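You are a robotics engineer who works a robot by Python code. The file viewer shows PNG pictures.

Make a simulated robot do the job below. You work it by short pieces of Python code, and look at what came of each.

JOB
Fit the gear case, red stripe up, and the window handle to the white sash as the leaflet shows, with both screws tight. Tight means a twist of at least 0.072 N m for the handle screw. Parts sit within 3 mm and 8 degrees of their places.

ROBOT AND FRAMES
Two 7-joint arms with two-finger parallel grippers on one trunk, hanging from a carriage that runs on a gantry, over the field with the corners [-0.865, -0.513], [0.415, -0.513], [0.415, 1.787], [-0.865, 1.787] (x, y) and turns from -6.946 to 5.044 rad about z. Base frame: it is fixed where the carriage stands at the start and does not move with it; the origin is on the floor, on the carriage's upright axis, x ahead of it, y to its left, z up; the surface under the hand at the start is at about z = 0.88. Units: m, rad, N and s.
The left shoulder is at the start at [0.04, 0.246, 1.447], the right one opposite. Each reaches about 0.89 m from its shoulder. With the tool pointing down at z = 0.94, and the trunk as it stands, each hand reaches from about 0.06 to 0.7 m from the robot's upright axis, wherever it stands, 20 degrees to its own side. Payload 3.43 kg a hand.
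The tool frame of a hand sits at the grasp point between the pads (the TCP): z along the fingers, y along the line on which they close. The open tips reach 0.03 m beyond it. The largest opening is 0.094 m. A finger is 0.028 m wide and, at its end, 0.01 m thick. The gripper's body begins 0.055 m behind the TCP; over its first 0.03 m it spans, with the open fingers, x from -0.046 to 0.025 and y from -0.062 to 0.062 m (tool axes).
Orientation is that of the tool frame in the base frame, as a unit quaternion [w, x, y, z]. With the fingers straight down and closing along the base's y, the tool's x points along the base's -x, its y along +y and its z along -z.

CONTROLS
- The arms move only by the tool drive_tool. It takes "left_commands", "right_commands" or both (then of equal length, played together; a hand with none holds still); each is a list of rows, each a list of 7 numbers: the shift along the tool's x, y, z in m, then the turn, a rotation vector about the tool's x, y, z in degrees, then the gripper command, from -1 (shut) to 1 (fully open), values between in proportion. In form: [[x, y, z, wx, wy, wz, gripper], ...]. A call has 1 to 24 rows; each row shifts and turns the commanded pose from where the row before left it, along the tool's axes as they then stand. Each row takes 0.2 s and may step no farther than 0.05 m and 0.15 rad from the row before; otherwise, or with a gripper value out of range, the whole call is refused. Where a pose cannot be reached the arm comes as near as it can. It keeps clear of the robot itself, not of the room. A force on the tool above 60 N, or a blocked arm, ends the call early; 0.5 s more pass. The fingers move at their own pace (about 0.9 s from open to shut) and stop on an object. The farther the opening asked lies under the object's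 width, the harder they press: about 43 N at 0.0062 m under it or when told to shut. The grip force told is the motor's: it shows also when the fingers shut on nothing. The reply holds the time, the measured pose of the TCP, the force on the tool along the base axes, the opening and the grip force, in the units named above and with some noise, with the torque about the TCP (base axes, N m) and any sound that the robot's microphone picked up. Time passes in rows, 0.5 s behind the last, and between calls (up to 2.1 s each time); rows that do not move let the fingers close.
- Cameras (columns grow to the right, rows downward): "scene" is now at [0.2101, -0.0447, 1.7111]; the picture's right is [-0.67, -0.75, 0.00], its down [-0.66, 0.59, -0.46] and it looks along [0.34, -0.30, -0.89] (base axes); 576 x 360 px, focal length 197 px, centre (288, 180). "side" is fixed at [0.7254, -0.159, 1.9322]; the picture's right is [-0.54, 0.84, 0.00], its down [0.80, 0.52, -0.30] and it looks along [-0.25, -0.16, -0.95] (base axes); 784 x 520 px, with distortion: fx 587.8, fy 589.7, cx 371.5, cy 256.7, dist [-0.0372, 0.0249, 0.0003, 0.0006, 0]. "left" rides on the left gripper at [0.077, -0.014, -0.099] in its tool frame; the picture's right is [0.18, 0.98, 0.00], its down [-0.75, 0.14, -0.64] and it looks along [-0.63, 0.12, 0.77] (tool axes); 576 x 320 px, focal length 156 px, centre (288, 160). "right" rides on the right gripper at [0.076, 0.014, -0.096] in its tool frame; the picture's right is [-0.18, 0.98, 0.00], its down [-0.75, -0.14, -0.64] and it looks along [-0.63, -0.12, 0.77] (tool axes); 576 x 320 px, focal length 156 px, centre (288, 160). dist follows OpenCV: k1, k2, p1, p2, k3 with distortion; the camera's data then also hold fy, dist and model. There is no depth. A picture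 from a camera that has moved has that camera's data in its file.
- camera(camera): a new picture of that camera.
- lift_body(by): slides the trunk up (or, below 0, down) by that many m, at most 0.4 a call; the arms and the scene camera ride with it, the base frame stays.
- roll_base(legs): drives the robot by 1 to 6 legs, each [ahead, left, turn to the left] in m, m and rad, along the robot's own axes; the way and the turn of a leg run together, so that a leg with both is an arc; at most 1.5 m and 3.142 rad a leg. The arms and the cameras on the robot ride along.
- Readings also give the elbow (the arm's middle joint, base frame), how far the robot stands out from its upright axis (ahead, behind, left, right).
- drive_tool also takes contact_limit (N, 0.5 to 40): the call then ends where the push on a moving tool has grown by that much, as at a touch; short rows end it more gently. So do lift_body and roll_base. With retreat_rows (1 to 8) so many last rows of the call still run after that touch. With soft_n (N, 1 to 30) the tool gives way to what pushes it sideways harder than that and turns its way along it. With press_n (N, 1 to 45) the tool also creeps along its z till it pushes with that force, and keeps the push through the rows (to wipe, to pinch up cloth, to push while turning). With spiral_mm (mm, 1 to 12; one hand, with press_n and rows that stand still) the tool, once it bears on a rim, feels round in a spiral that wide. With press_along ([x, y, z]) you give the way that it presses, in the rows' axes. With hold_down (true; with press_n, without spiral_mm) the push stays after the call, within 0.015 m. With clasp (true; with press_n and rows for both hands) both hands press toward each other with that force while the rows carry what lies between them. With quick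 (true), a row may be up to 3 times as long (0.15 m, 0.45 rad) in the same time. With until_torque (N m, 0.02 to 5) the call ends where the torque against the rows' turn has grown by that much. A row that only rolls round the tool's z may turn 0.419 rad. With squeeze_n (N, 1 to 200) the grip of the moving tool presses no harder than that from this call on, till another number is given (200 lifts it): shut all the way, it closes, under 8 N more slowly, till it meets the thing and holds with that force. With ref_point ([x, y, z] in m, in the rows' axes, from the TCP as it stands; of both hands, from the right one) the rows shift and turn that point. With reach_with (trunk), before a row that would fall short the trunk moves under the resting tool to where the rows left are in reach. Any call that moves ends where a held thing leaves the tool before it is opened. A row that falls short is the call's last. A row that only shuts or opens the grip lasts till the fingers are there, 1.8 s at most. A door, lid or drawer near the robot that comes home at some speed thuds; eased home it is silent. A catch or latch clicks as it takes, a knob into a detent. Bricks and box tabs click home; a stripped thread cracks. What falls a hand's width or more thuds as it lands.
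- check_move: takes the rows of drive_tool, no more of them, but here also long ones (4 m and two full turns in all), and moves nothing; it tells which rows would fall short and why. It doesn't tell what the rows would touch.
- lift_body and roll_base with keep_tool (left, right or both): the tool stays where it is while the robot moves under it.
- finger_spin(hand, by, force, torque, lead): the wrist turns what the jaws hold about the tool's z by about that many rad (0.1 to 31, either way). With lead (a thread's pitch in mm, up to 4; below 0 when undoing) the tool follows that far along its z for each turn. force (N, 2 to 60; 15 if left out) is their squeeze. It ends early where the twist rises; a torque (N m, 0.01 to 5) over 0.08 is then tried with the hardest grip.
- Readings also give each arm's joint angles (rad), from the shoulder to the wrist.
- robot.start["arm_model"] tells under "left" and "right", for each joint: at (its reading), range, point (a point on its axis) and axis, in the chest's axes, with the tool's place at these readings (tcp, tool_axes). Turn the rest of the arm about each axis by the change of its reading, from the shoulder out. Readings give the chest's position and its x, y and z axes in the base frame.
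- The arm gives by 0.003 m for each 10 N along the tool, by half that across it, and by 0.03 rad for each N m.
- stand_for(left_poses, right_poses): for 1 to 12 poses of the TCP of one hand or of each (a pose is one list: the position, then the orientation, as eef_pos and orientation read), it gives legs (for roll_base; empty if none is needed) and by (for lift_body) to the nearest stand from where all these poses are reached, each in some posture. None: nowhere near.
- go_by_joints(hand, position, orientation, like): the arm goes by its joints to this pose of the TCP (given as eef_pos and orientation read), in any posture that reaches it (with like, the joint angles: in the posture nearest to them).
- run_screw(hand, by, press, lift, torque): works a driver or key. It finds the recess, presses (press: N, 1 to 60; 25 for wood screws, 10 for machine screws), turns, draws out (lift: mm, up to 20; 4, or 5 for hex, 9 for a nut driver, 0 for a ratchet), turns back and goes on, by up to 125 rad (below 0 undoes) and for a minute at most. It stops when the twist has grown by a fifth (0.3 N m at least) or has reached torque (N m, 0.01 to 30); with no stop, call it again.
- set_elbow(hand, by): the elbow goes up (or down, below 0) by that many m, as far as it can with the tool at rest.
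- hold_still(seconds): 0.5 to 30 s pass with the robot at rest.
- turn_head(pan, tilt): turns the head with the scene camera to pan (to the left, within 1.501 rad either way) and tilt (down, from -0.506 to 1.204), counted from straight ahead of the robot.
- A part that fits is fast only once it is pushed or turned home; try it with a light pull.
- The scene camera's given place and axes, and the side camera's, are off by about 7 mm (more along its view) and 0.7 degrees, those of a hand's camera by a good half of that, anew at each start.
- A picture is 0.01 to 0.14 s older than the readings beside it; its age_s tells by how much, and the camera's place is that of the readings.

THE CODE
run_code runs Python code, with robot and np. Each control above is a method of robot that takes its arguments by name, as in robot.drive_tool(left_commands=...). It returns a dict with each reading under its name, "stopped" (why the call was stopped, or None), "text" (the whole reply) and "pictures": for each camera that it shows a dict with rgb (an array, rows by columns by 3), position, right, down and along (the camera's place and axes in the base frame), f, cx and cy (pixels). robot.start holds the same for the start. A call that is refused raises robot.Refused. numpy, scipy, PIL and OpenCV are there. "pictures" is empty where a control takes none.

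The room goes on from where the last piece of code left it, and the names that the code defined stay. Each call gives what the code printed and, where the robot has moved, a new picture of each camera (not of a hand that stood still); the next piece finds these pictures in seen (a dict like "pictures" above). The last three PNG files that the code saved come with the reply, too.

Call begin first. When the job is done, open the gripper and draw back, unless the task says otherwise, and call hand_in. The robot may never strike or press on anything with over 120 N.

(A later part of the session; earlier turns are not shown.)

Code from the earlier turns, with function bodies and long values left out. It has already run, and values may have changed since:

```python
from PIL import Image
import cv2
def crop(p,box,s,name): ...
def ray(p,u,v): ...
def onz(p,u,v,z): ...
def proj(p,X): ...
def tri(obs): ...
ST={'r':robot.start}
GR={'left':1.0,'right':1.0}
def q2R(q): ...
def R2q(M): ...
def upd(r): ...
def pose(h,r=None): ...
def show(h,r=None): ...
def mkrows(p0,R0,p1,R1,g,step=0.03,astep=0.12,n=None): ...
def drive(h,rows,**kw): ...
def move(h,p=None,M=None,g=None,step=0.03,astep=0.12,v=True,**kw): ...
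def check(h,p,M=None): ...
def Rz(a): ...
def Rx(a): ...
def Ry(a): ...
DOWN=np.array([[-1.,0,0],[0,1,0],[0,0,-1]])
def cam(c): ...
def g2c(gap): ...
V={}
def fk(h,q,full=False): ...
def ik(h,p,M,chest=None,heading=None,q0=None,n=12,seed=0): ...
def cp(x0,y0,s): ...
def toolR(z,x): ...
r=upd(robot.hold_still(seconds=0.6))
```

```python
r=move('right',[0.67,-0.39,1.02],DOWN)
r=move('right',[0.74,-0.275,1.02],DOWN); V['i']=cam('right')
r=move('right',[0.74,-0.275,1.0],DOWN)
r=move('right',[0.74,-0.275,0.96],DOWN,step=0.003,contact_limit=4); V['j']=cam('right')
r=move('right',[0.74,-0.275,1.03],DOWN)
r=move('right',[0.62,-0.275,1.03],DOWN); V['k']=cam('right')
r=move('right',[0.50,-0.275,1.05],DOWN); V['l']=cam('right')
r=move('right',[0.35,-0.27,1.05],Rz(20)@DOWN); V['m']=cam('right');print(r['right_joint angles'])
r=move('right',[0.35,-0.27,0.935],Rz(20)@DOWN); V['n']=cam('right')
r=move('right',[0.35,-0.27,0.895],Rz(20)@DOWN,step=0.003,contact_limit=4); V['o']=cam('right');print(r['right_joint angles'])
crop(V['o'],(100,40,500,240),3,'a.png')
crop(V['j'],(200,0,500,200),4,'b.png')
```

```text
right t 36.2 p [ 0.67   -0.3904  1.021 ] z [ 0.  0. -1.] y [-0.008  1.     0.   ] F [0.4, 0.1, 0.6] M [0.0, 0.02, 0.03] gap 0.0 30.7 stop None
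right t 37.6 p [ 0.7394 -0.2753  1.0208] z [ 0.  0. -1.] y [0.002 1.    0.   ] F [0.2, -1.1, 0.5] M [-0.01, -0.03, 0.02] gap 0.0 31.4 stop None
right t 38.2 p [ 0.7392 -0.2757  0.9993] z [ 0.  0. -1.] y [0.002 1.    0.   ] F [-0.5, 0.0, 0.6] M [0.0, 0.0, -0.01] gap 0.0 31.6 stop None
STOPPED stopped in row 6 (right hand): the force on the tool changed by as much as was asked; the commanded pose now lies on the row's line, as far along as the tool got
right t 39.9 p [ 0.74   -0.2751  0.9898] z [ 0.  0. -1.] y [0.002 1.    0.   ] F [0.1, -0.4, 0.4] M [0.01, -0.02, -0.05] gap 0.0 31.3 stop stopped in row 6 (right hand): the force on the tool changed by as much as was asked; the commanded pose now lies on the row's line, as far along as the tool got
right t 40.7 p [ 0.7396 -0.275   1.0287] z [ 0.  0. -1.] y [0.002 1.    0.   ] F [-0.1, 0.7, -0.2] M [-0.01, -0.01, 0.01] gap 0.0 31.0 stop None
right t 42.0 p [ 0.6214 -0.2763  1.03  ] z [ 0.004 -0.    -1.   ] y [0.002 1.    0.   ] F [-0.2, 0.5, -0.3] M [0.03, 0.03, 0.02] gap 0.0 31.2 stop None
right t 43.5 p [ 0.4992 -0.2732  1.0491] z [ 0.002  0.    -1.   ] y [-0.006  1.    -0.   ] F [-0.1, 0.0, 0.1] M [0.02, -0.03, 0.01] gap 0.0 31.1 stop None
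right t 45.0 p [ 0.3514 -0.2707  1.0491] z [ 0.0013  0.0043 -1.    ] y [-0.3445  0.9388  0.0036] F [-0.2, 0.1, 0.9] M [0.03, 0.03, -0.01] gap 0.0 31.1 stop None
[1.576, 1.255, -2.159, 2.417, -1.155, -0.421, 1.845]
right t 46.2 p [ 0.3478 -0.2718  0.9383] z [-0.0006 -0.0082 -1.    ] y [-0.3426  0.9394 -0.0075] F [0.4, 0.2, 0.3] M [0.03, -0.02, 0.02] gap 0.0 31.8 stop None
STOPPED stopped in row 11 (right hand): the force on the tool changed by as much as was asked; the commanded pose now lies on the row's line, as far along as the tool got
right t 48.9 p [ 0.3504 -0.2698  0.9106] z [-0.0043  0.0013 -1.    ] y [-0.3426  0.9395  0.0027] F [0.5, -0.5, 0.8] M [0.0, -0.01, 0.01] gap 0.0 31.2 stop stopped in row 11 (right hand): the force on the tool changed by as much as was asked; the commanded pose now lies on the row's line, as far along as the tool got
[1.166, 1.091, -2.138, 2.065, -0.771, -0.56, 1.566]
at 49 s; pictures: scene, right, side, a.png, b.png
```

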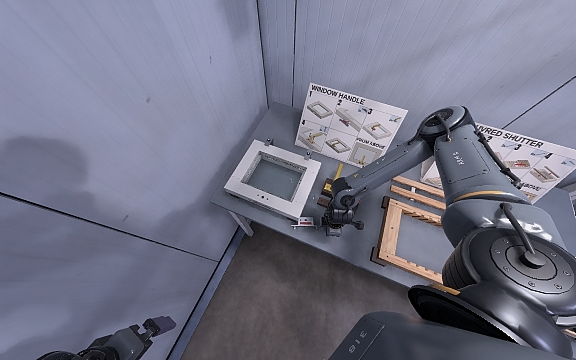

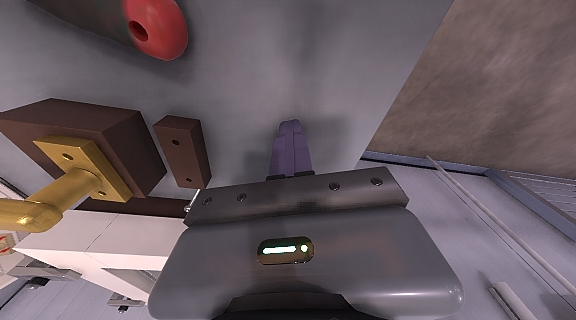

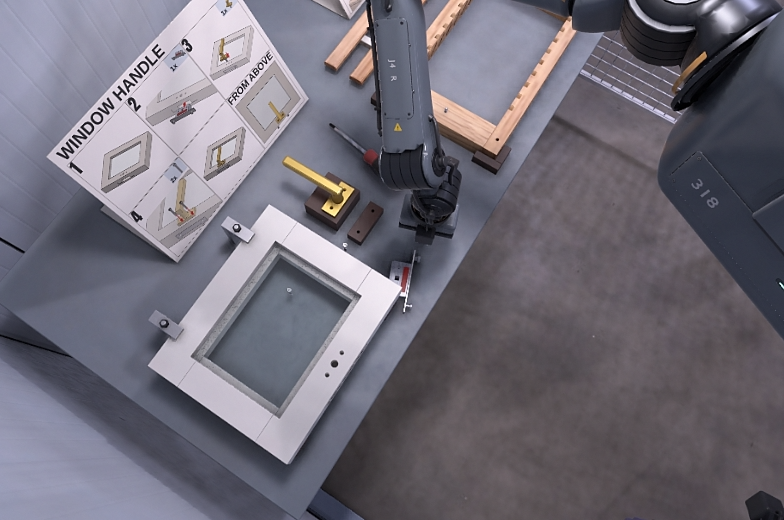

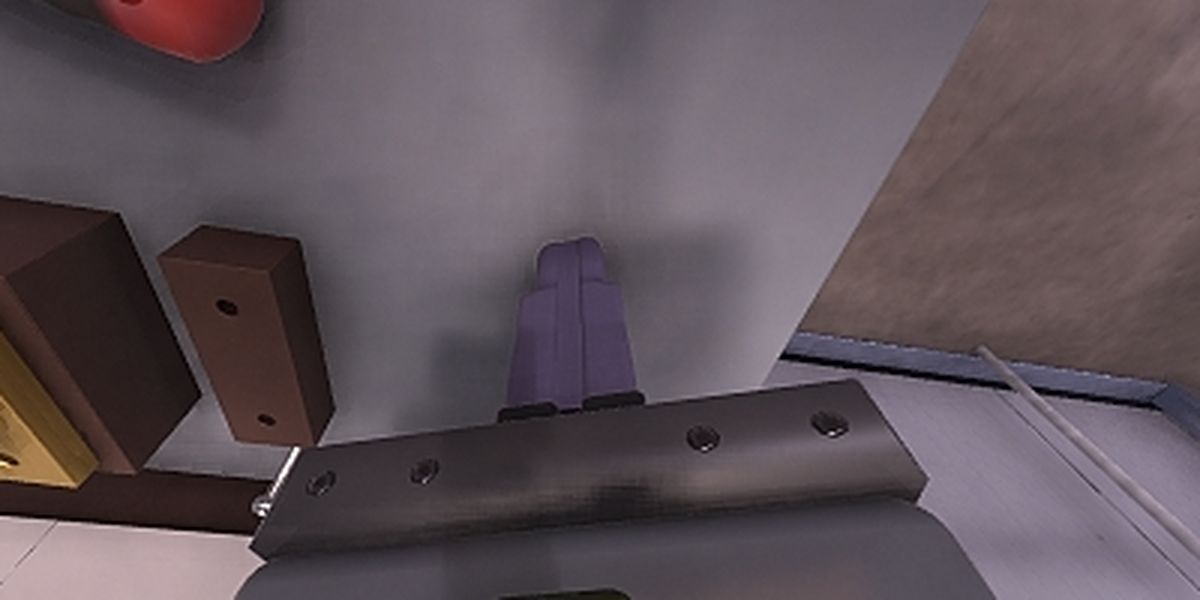

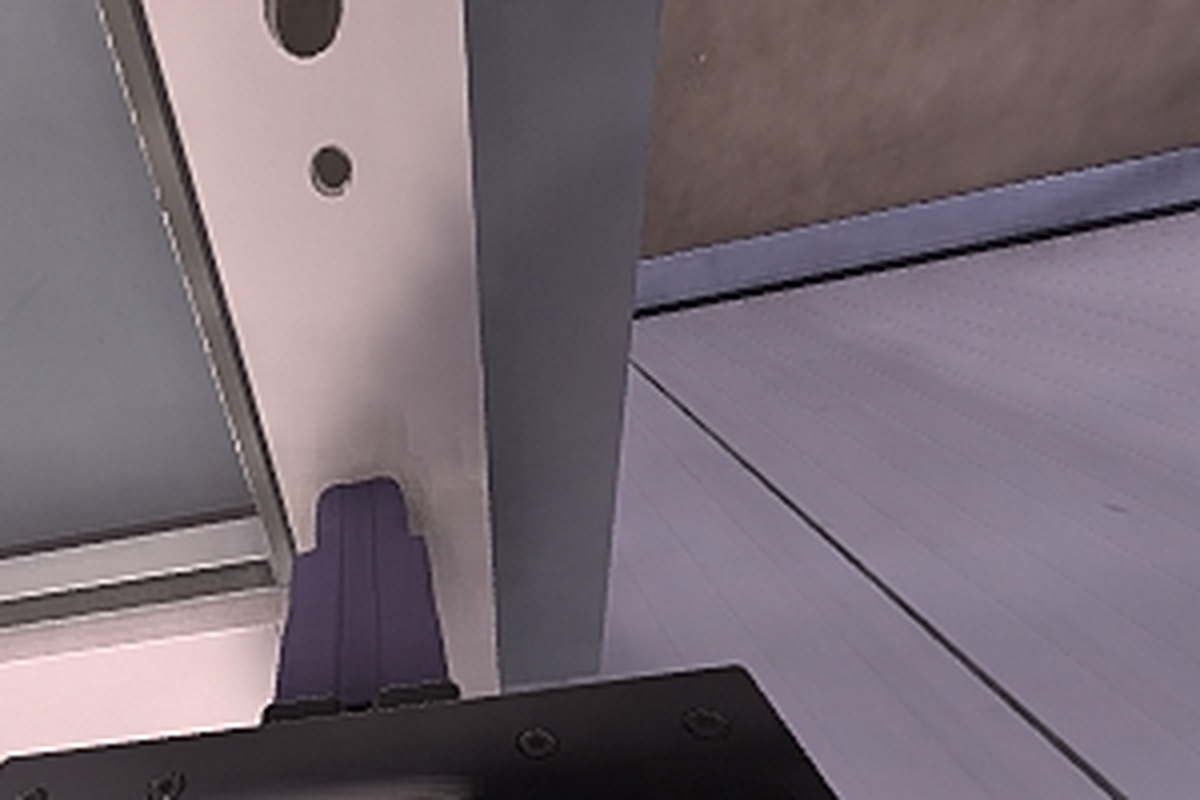

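```python
r=move('right',[0.35,-0.27,1.06],Rz(20)@DOWN)
r=move('right',[0.55,-0.28,1.06],Rz(0)@DOWN)
CAL=[]
def calview(h,p,M,lst):
    r=move(h,p,M,v=False); 
    upd(robot.hold_still(seconds=0.5))
    im=cam(h); im['tcp']=pose(h); lst.append(im)
    print(pose(h)[0],np.round(ST['r'][h+'_joint angles'],2),[l for l in r['text'].split('\n') if 'reach' in l])
calview('right',[0.62,-0.28,1.02],Rz(0)@DOWN,CAL)
calview('right',[0.675,-0.28,1.01],Rz(0)@DOWN,CAL)
calview('right',[0.66,-0.25,1.01],Rz(60)@DOWN,CAL)
calview('right',[0.65,-0.26,1.01],Rz(120)@DOWN,CAL)
calview('right',[0.63,-0.28,1.01],Rz(180)@DOWN,CAL)
calview('right',[0.64,-0.30,1.01],Rz(240)@DOWN,CAL)
calview('right',[0.655,-0.30,1.01],Rz(270)@DOWN,CAL)
def sheet(ims,name,cols=3,s=1):
    ims=[np.asarray(i['rgb'] if isinstance(i,dict) else i) for i in ims]
    h,w=ims[0].shape[:2];rows=(len(ims)+cols-1)//cols
    out=np.zeros((rows*h,cols*w,3),np.uint8)
    for k,i in enumerate(ims): out[k//cols*h:k//cols*h+i.shape[0],k%cols*w:k%cols*w+i.shape[1]]=i
    Image.fromarray(out).resize((int(cols*w*s),int(rows*h*s)),Image.LANCZOS).save(name)
sheet(CAL,'a.png')
```

```text
right t 50.5 p [ 0.3485 -0.2696  1.0572] z [ 0.0016  0.0023 -1.    ] y [-0.333   0.9429  0.0016] F [0.6, 0.3, 0.3] M [-0.01, 0.0, -0.01] gap 0.0 31.0 stop None
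right t 52.4 p [ 0.5496 -0.2782  1.0607] z [-0.002  0.002 -1.   ] y [-0.006  1.     0.002] F [0.1, 0.7, 0.5] M [0.02, 0.0, -0.03] gap 0.0 31.3 stop None
[ 0.623  -0.2795  1.019 ] [ 1.44  0.57 -1.89  1.54 -1.18 -0.1   2.09] []
[ 0.674  -0.2803  1.0121] [ 1.42  0.42 -1.88  1.27 -1.17 -0.02  1.99] []
[ 0.66   -0.2506  1.0104] [ 1.54  0.38 -2.1   1.42 -1.04  0.05  1.13] []
[ 0.6493 -0.2601  1.0109] [ 1.6   0.39 -2.21  1.48 -0.95  0.08  0.13] []
[ 0.6302 -0.28    1.0097] [ 1.62  0.46 -2.24  1.53 -0.92  0.07 -0.93] []
[ 0.6398 -0.3012  1.0095] [ 1.6   0.47 -2.21  1.45 -0.95  0.1  -2.06] []
[ 0.6554 -0.2995  1.01  ] [ 1.62  0.41 -2.25  1.4  -0.92  0.15 -2.57] []
at 68 s; pictures: scene, right, side, a.png
```

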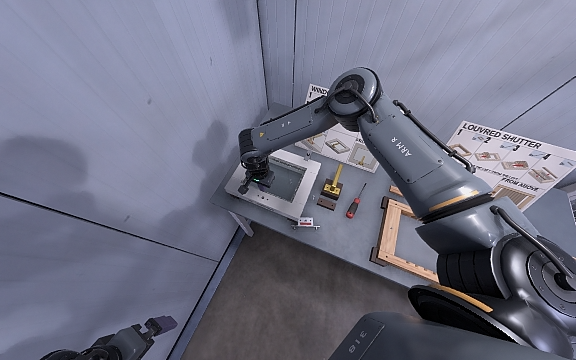

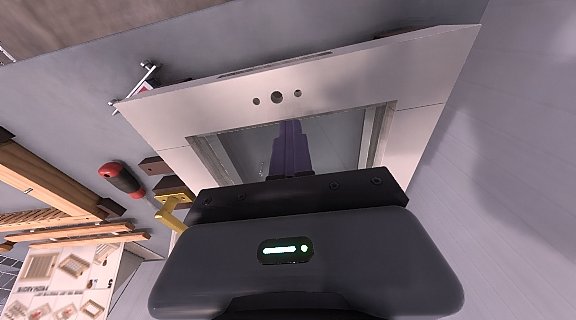

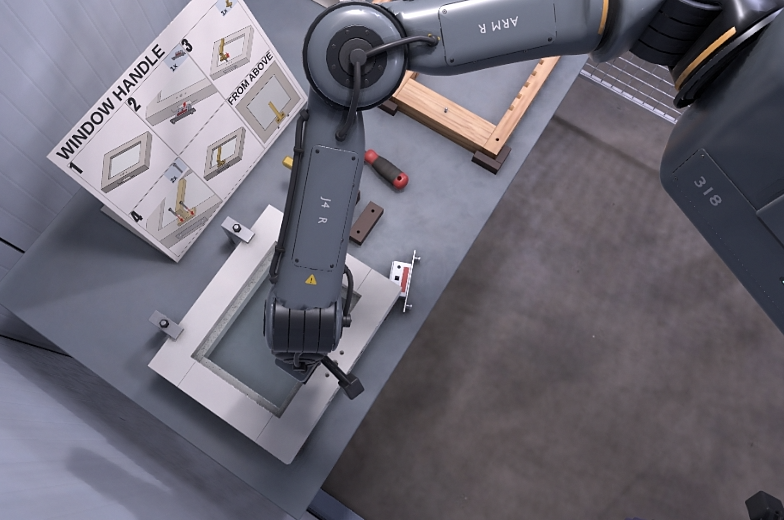

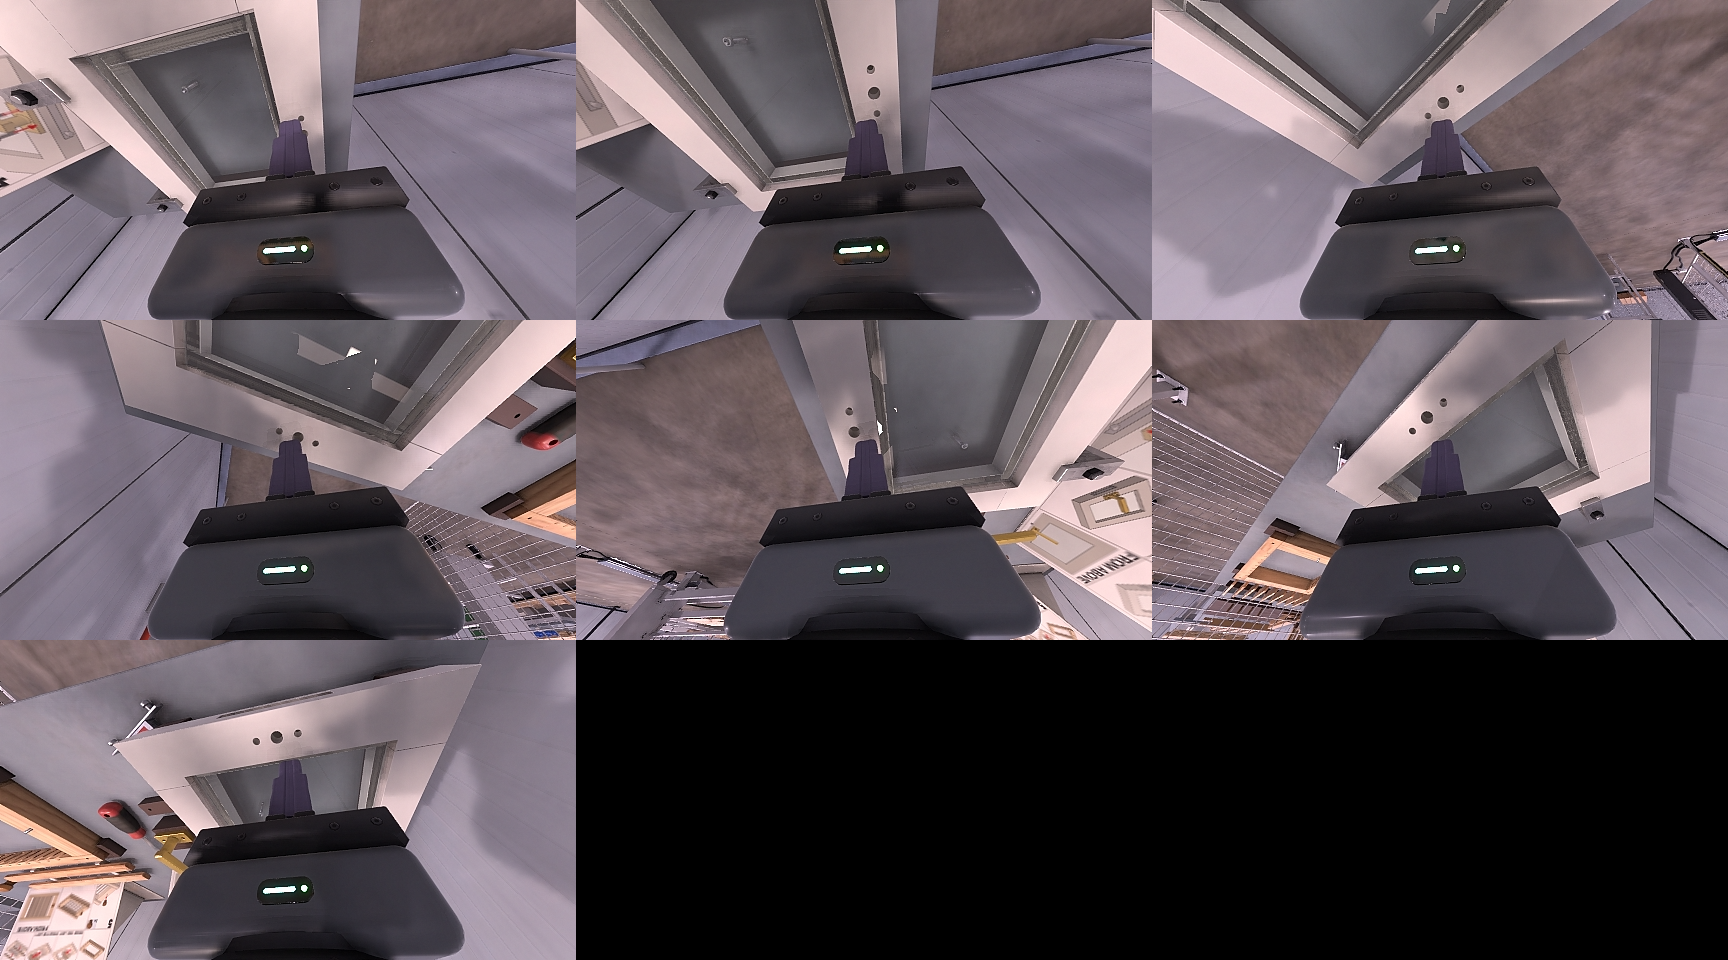

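```python
calview('right',[0.655,-0.22,1.01],Rz(270)@DOWN,CAL)
calview('right',[0.655,-0.21,0.99],Rx(-25)@Rz(270)@DOWN,CAL)
calview('right',[0.62,-0.17,0.96],Rx(-35)@Rz(270)@DOWN,CAL)
sheet(CAL[-3:],'a.png',cols=2,s=1.5)
crop(CAL[-1],(140,60,440,200),5,'b.png')
```

```text
[ 0.6538 -0.2198  1.0097] [ 1.59  0.32 -2.19  1.5  -0.96  0.07 -2.4 ] []
[ 0.6558 -0.2081  0.9907] [ 1.5   0.02 -2.24  1.35 -1.25 -0.19 -2.19] []
[ 0.6193 -0.1707  0.9601] [ 1.39 -0.15 -2.31  1.31 -1.39 -0.28 -1.99] []
at 73 s; pictures: scene, right, side, a.png, b.png
```

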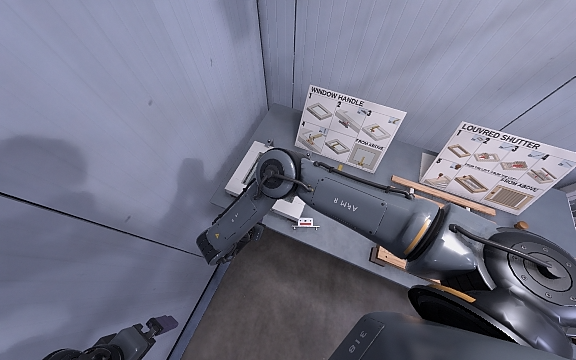

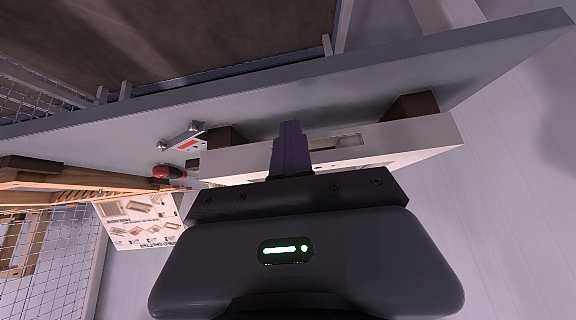

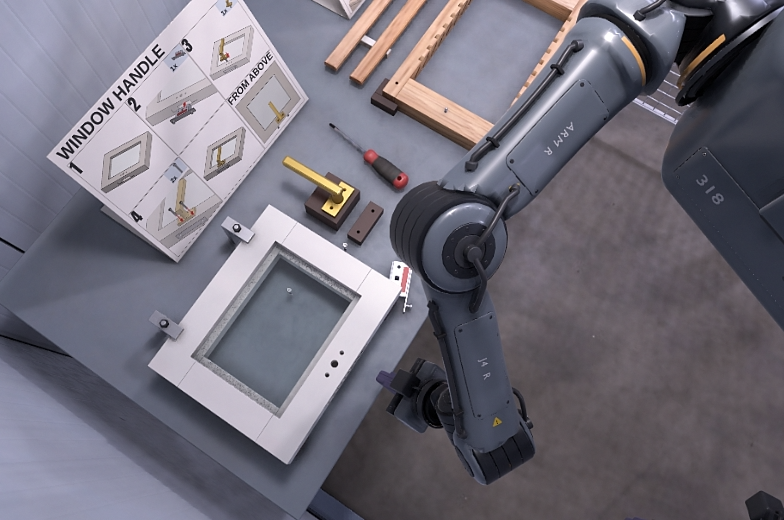

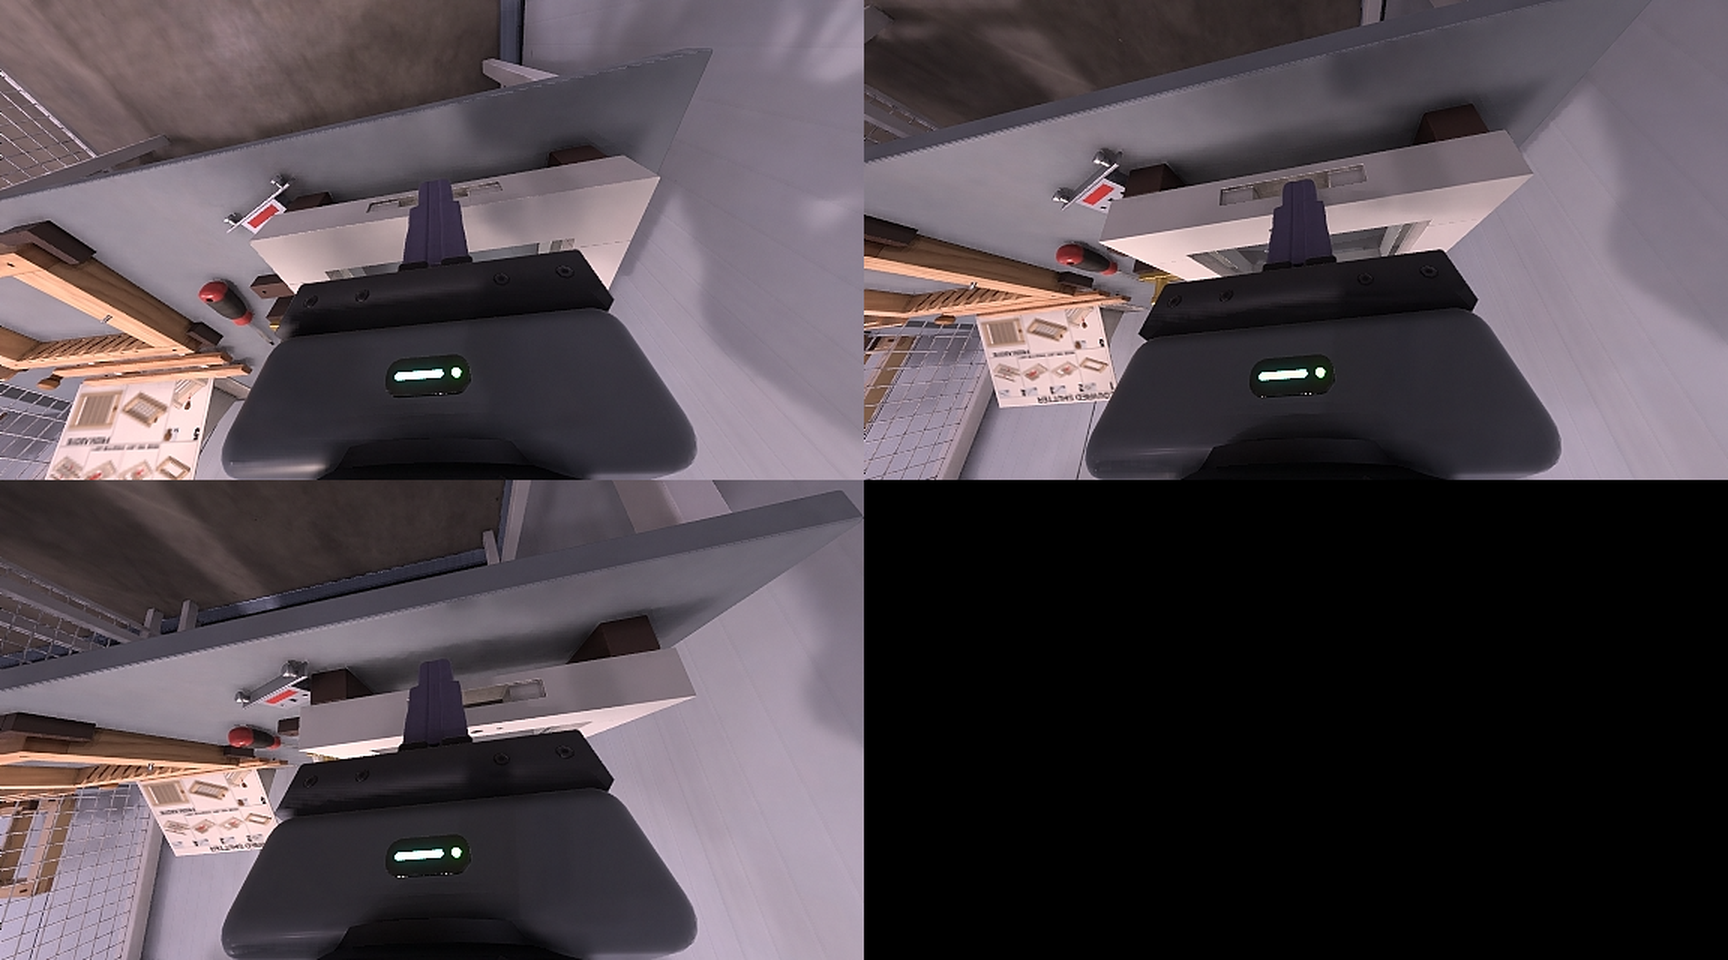

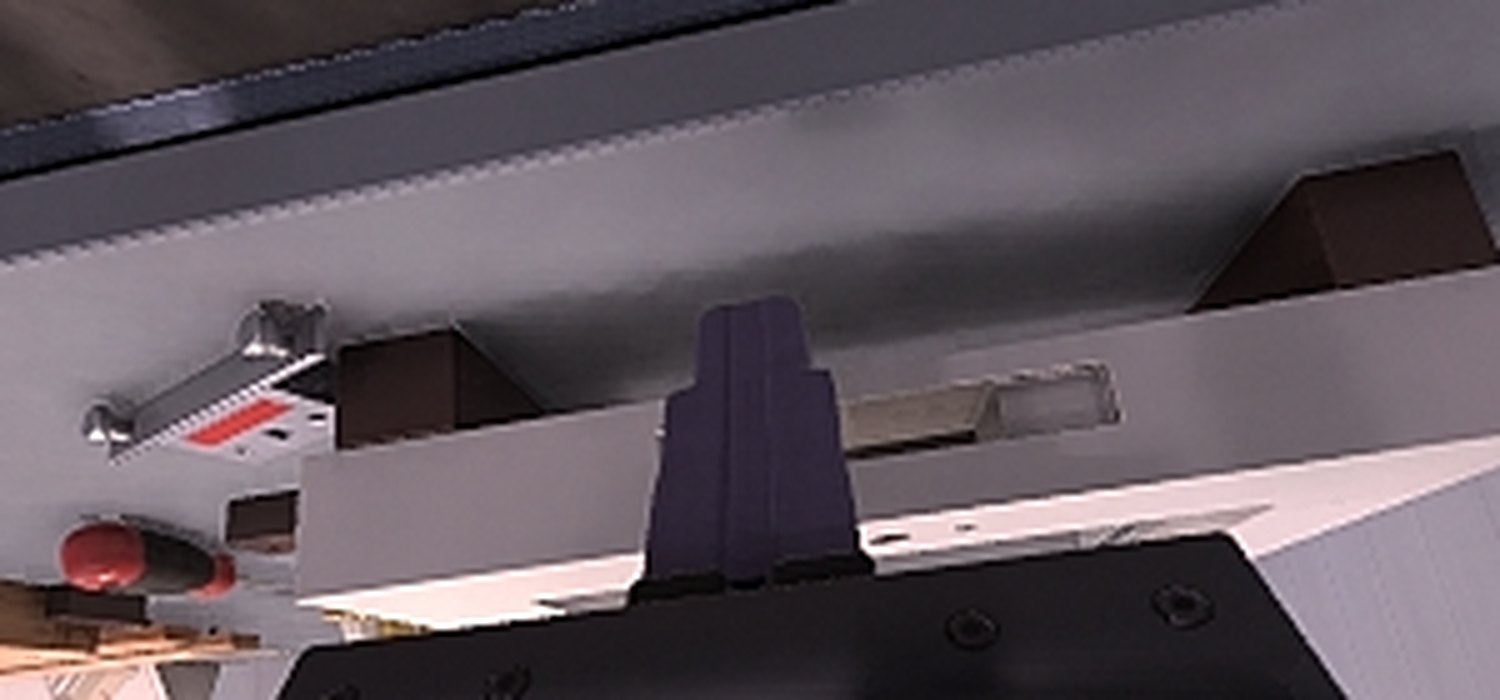

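```python
GR['right']=1.0
calview('right',[0.65,-0.17,0.96],Rx(-35)@Rz(270)@DOWN,CAL)
calview('right',[0.65,-0.19,0.955],Rx(-35)@Rz(270)@DOWN,CAL)
calview('right',[0.64,-0.13,0.93],Rx(-35)@Rz(270)@DOWN,CAL)
calview('right',[0.62,-0.13,0.875],Rx(-35)@Rz(270)@DOWN,CAL)
crop(CAL[-3],(140,60,440,200),5,'a.png')
crop(CAL[-2],(140,80,440,220),5,'b.png')
crop(CAL[-1],(140,80,440,220),5,'c.png')
```

```text
[ 0.6495 -0.17    0.959 ] [ 1.37 -0.2  -2.32  1.15 -1.37 -0.24 -2.09] []
[ 0.6504 -0.192   0.9548] [ 1.38 -0.16 -2.33  1.16 -1.34 -0.24 -2.12] []
[ 0.6394 -0.1303  0.929 ] [ 1.28 -0.3  -2.35  1.03 -1.38 -0.24 -2.06] []
[ 0.6216 -0.1276  0.8765] [ 1.08 -0.28 -2.26  0.85 -1.36 -0.43 -2.19] []
at 79 s; pictures: scene, right, side, a.png, b.png, c.png
```

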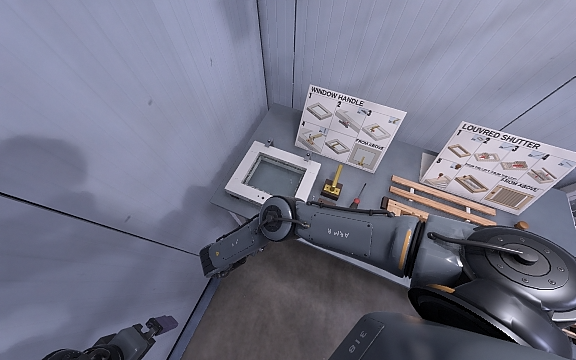

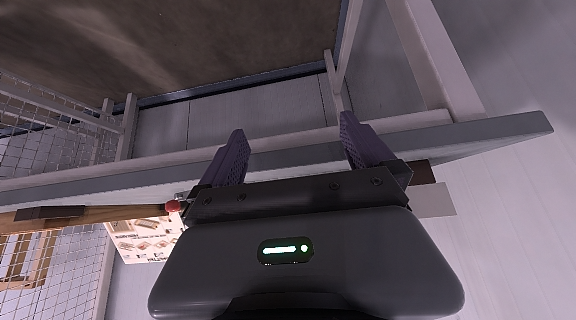

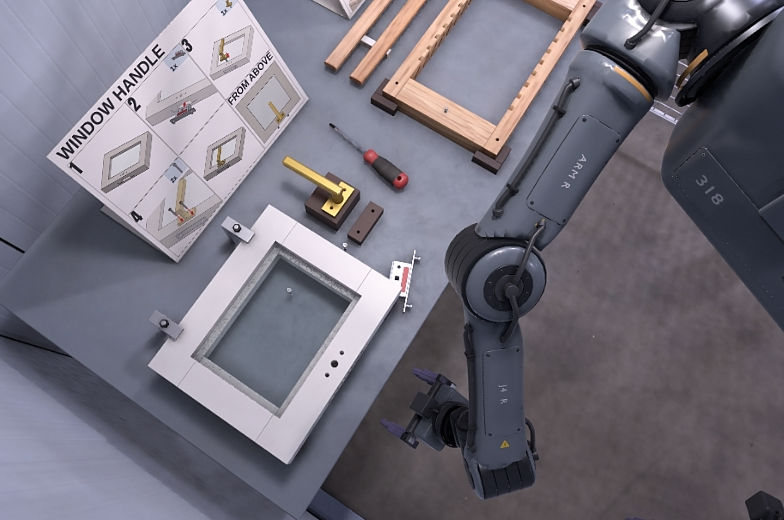

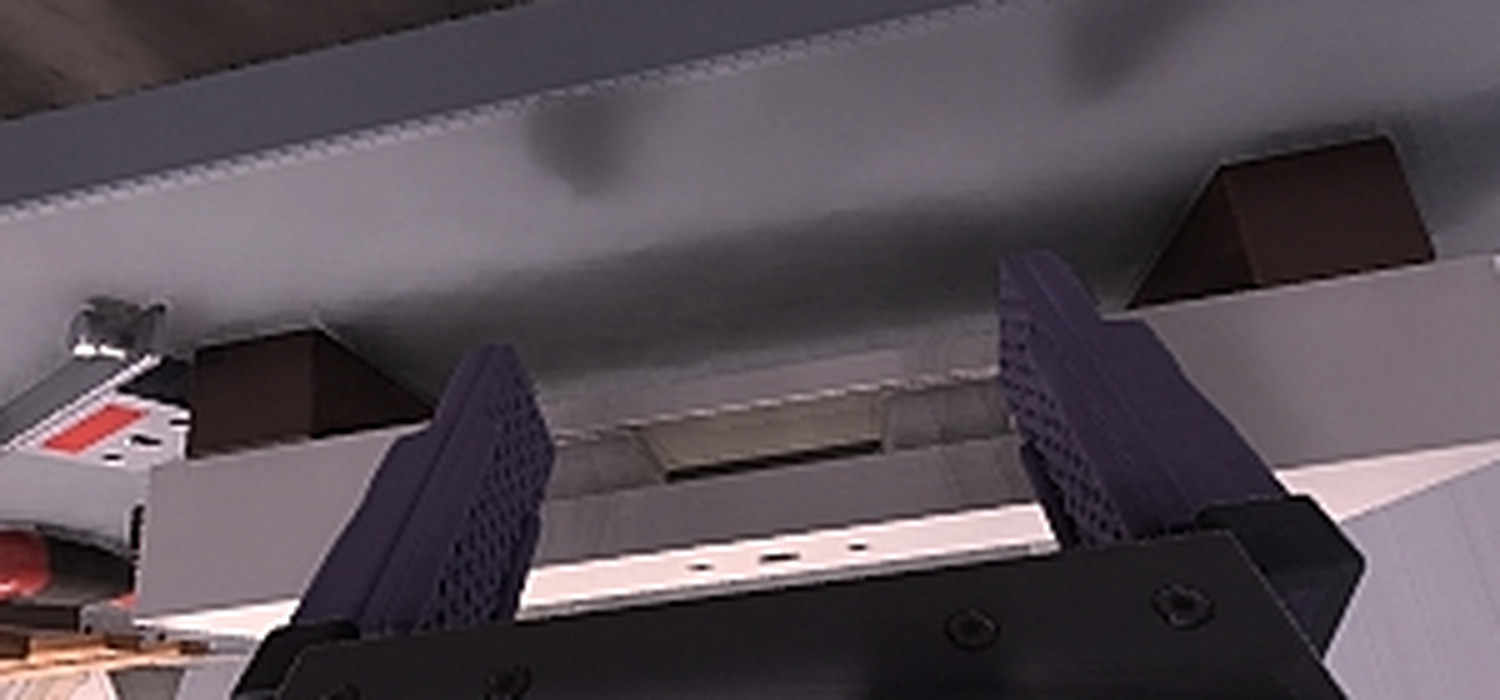

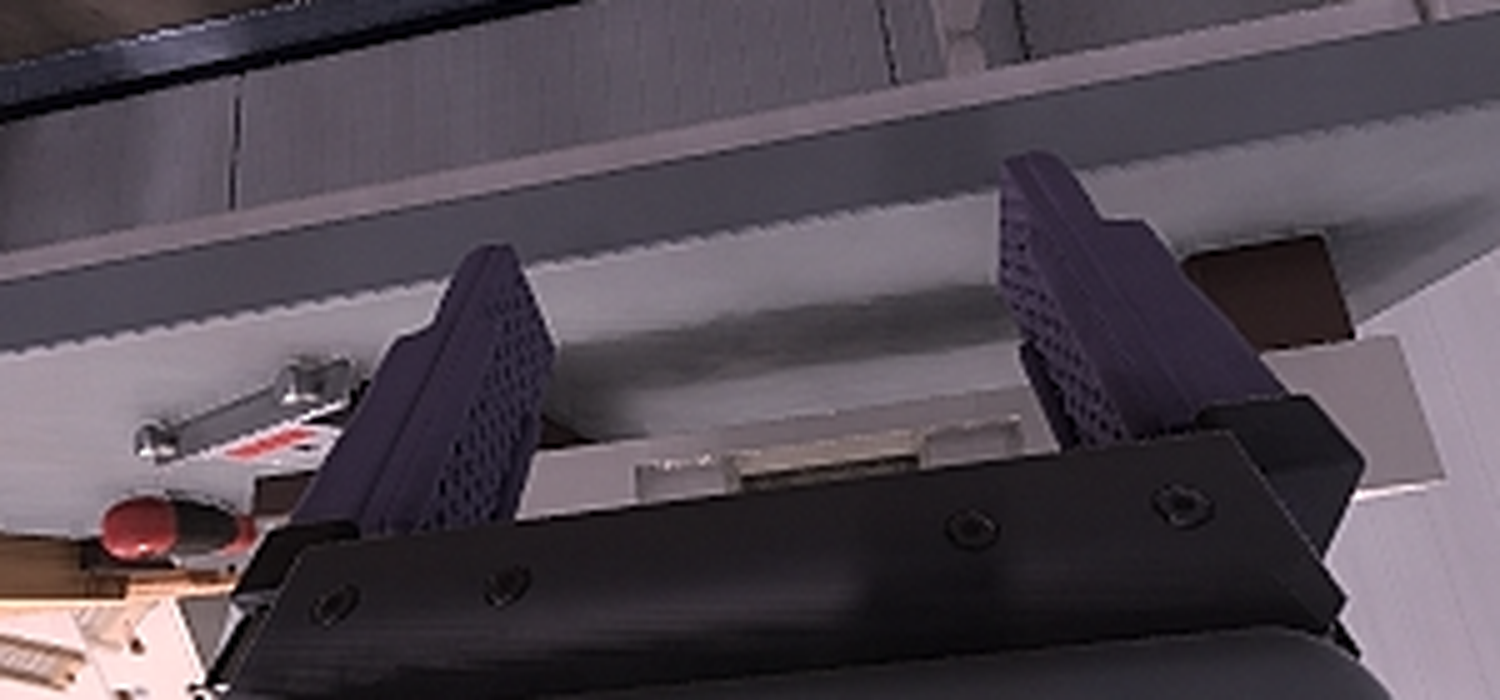

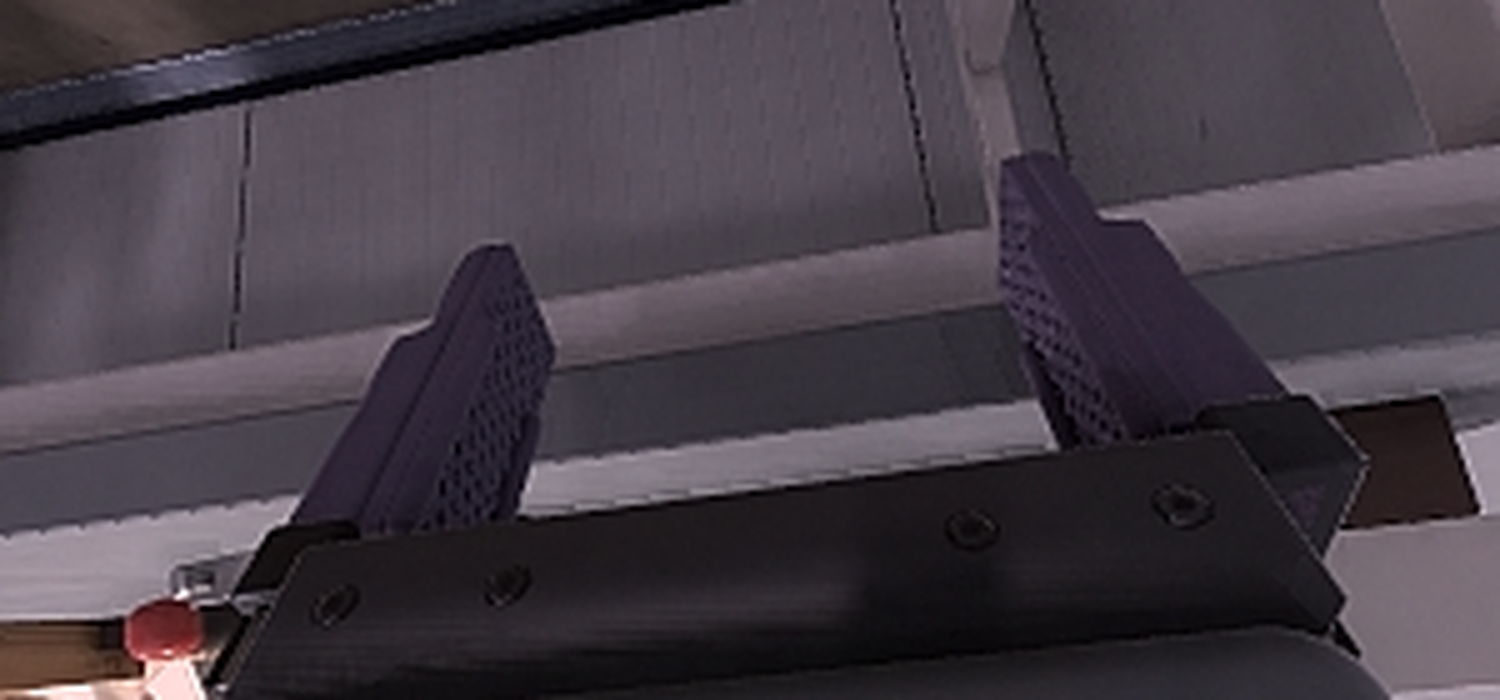

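```python
r=move('right',[0.64,-0.13,0.97],Rx(-35)@Rz(270)@DOWN)
r=move('right',[0.62,-0.20,1.06],Rz(270)@DOWN)
def gray(p): return np.asarray(p['rgb']).astype(float).mean(2)
def blob(p,u,v,rad,dark=True):
    g=gray(p)
    for it in range(3):
        x0,x1,y0,y1=int(round(u-rad)),int(round(u+rad))+1,int(round(v-rad)),int(round(v+rad))+1
        if x0<0 or y0<0 or x1>g.shape[1] or y1>g.shape[0]: return None
        w=g[y0:y1,x0:x1]
        up=cv2.resize(w,None,fx=8,fy=8,interpolation=cv2.INTER_CUBIC)
        bg=np.median(np.r_[w[0],w[-1],w[:,0],w[:,-1]]); lo=np.percentile(w,8) if dark else np.percentile(w,92)
        m=(up<(bg+lo)/2) if dark else (up>(bg+lo)/2)
        n,lab,st,ce=cv2.connectedComponentsWithStats(m.astype(np.uint8))
        if n<2: return None
        k=1+np.argmax(st[1:,4]); 
        cs,_=cv2.findContours((lab==k).astype(np.uint8),cv2.RETR_EXTERNAL,cv2.CHAIN_APPROX_NONE)
        mm=cv2.moments(cv2.convexHull(cs[0]))
        if mm['m00']==0: return None
        u=x0+(mm['m10']/mm['m00']+0.5)/8; v=y0+(mm['m01']/mm['m00']+0.5)/8
    return u,v   # continuous coords: pixel i spans [i,i+1]
OBS=[]
man={1:[(294.5,69),(298,93),(301.5,113.5)],2:[(308.5,88.5),(291,102.5),(275.5,115.5)],3:[(315.5,123),None,(278,111)],4:[None,(277.5,112),(273,91.5)],5:[(260,111),(274.5,97),(291,82.5)],6:[(256,101.5),(277,97.5),(297.5,93.5)]}
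for k,l in man.items():
    for j,uv in enumerate(l):
        if uv: 
            b=blob(CAL[k],*uv,9 if j==1 else 6); print(k,j,uv,np.round(b,2), onz(CAL[k],*b,0.96)); OBS.append((CAL[k],'h%d'%j,b))
for nm,l in {'h':[(459,53),(444,87),(432.5,114)],'j':[None,None,(283,43)]}.items():
    for j,uv in enumerate(l):
        if uv:
            b=blob(V[nm],*uv,13 if j==1 else 9); print(nm,j,uv,np.round(b,2), onz(V[nm],*b,0.96)); OBS.append((V[nm],'h%d'%j,b))
sheet([V[k] for k in 'ghijklmn'],'a.png')
```

```text
right t 79.9 p [ 0.64   -0.1316  0.97  ] z [ 0.0088 -0.5746 -0.8184] y [0.9999 0.0125 0.002 ] F [0.4, -0.4, 0.2] M [0.01, -0.03, -0.03] gap 0.0938 0.0 stop None
right t 81.7 p [ 0.6207 -0.1981  1.0609] z [ 0.0028  0.0028 -1.    ] y [ 1.     -0.      0.0028] F [-0.2, -0.7, 0.2] M [0.01, -0.01, 0.05] gap 0.0938 0.1 stop None
1 0 (294.5, 69) [294.76  69.46] [ 0.625  -0.2654  0.96  ]
1 1 (298, 93) [298.16  93.21] [ 0.6444 -0.2654  0.96  ]
1 2 (301.5, 113.5) [301.1  113.61] [ 0.6641 -0.2654  0.96  ]
2 0 (308.5, 88.5) [308.35  88.81] [ 0.6213 -0.2689  0.96  ]
2 1 (291, 102.5) [291.36 102.93] [ 0.6407 -0.269   0.96  ]
2 2 (275.5, 115.5) [276.09 116.01] [ 0.6604 -0.2689  0.96  ]
3 0 (315.5, 123) [315.59 123.54] [ 0.6245 -0.2722  0.96  ]
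3 2 (278, 111) [279.16 111.35] [ 0.6634 -0.2721  0.96  ]
4 1 (277.5, 112) [278.5 112.2] [ 0.6475 -0.274   0.96  ]
4 2 (273, 91.5) [273.35  91.56] [ 0.6669 -0.2739  0.96  ]
5 0 (260, 111) [260.47 111.07] [ 0.6308 -0.2692  0.96  ]
5 1 (274.5, 97) [275.19  97.52] [ 0.6505 -0.2692  0.96  ]
5 2 (291, 82.5) [291.53  82.62] [ 0.6698 -0.2692  0.96  ]
6 0 (256, 101.5) [256.41 101.5 ] [ 0.6298 -0.2677  0.96  ]
6 1 (277, 97.5) [276.81  97.38] [ 0.6493 -0.2676  0.96  ]
6 2 (297.5, 93.5) [297.87  93.47] [ 0.6686 -0.2678  0.96  ]
h 0 (459, 53) [458.44  53.12] [ 0.6242 -0.2778  0.96  ]
h 1 (444, 87) [444.3   86.54] [ 0.643  -0.2778  0.96  ]
h 2 (432.5, 114) [432.77 113.65] [ 0.6622 -0.2778  0.96  ]
j 2 (283, 43) [282.81  42.82] [ 0.669  -0.2651  0.96  ]
at 82 s; pictures: scene, right, side, a.png
```

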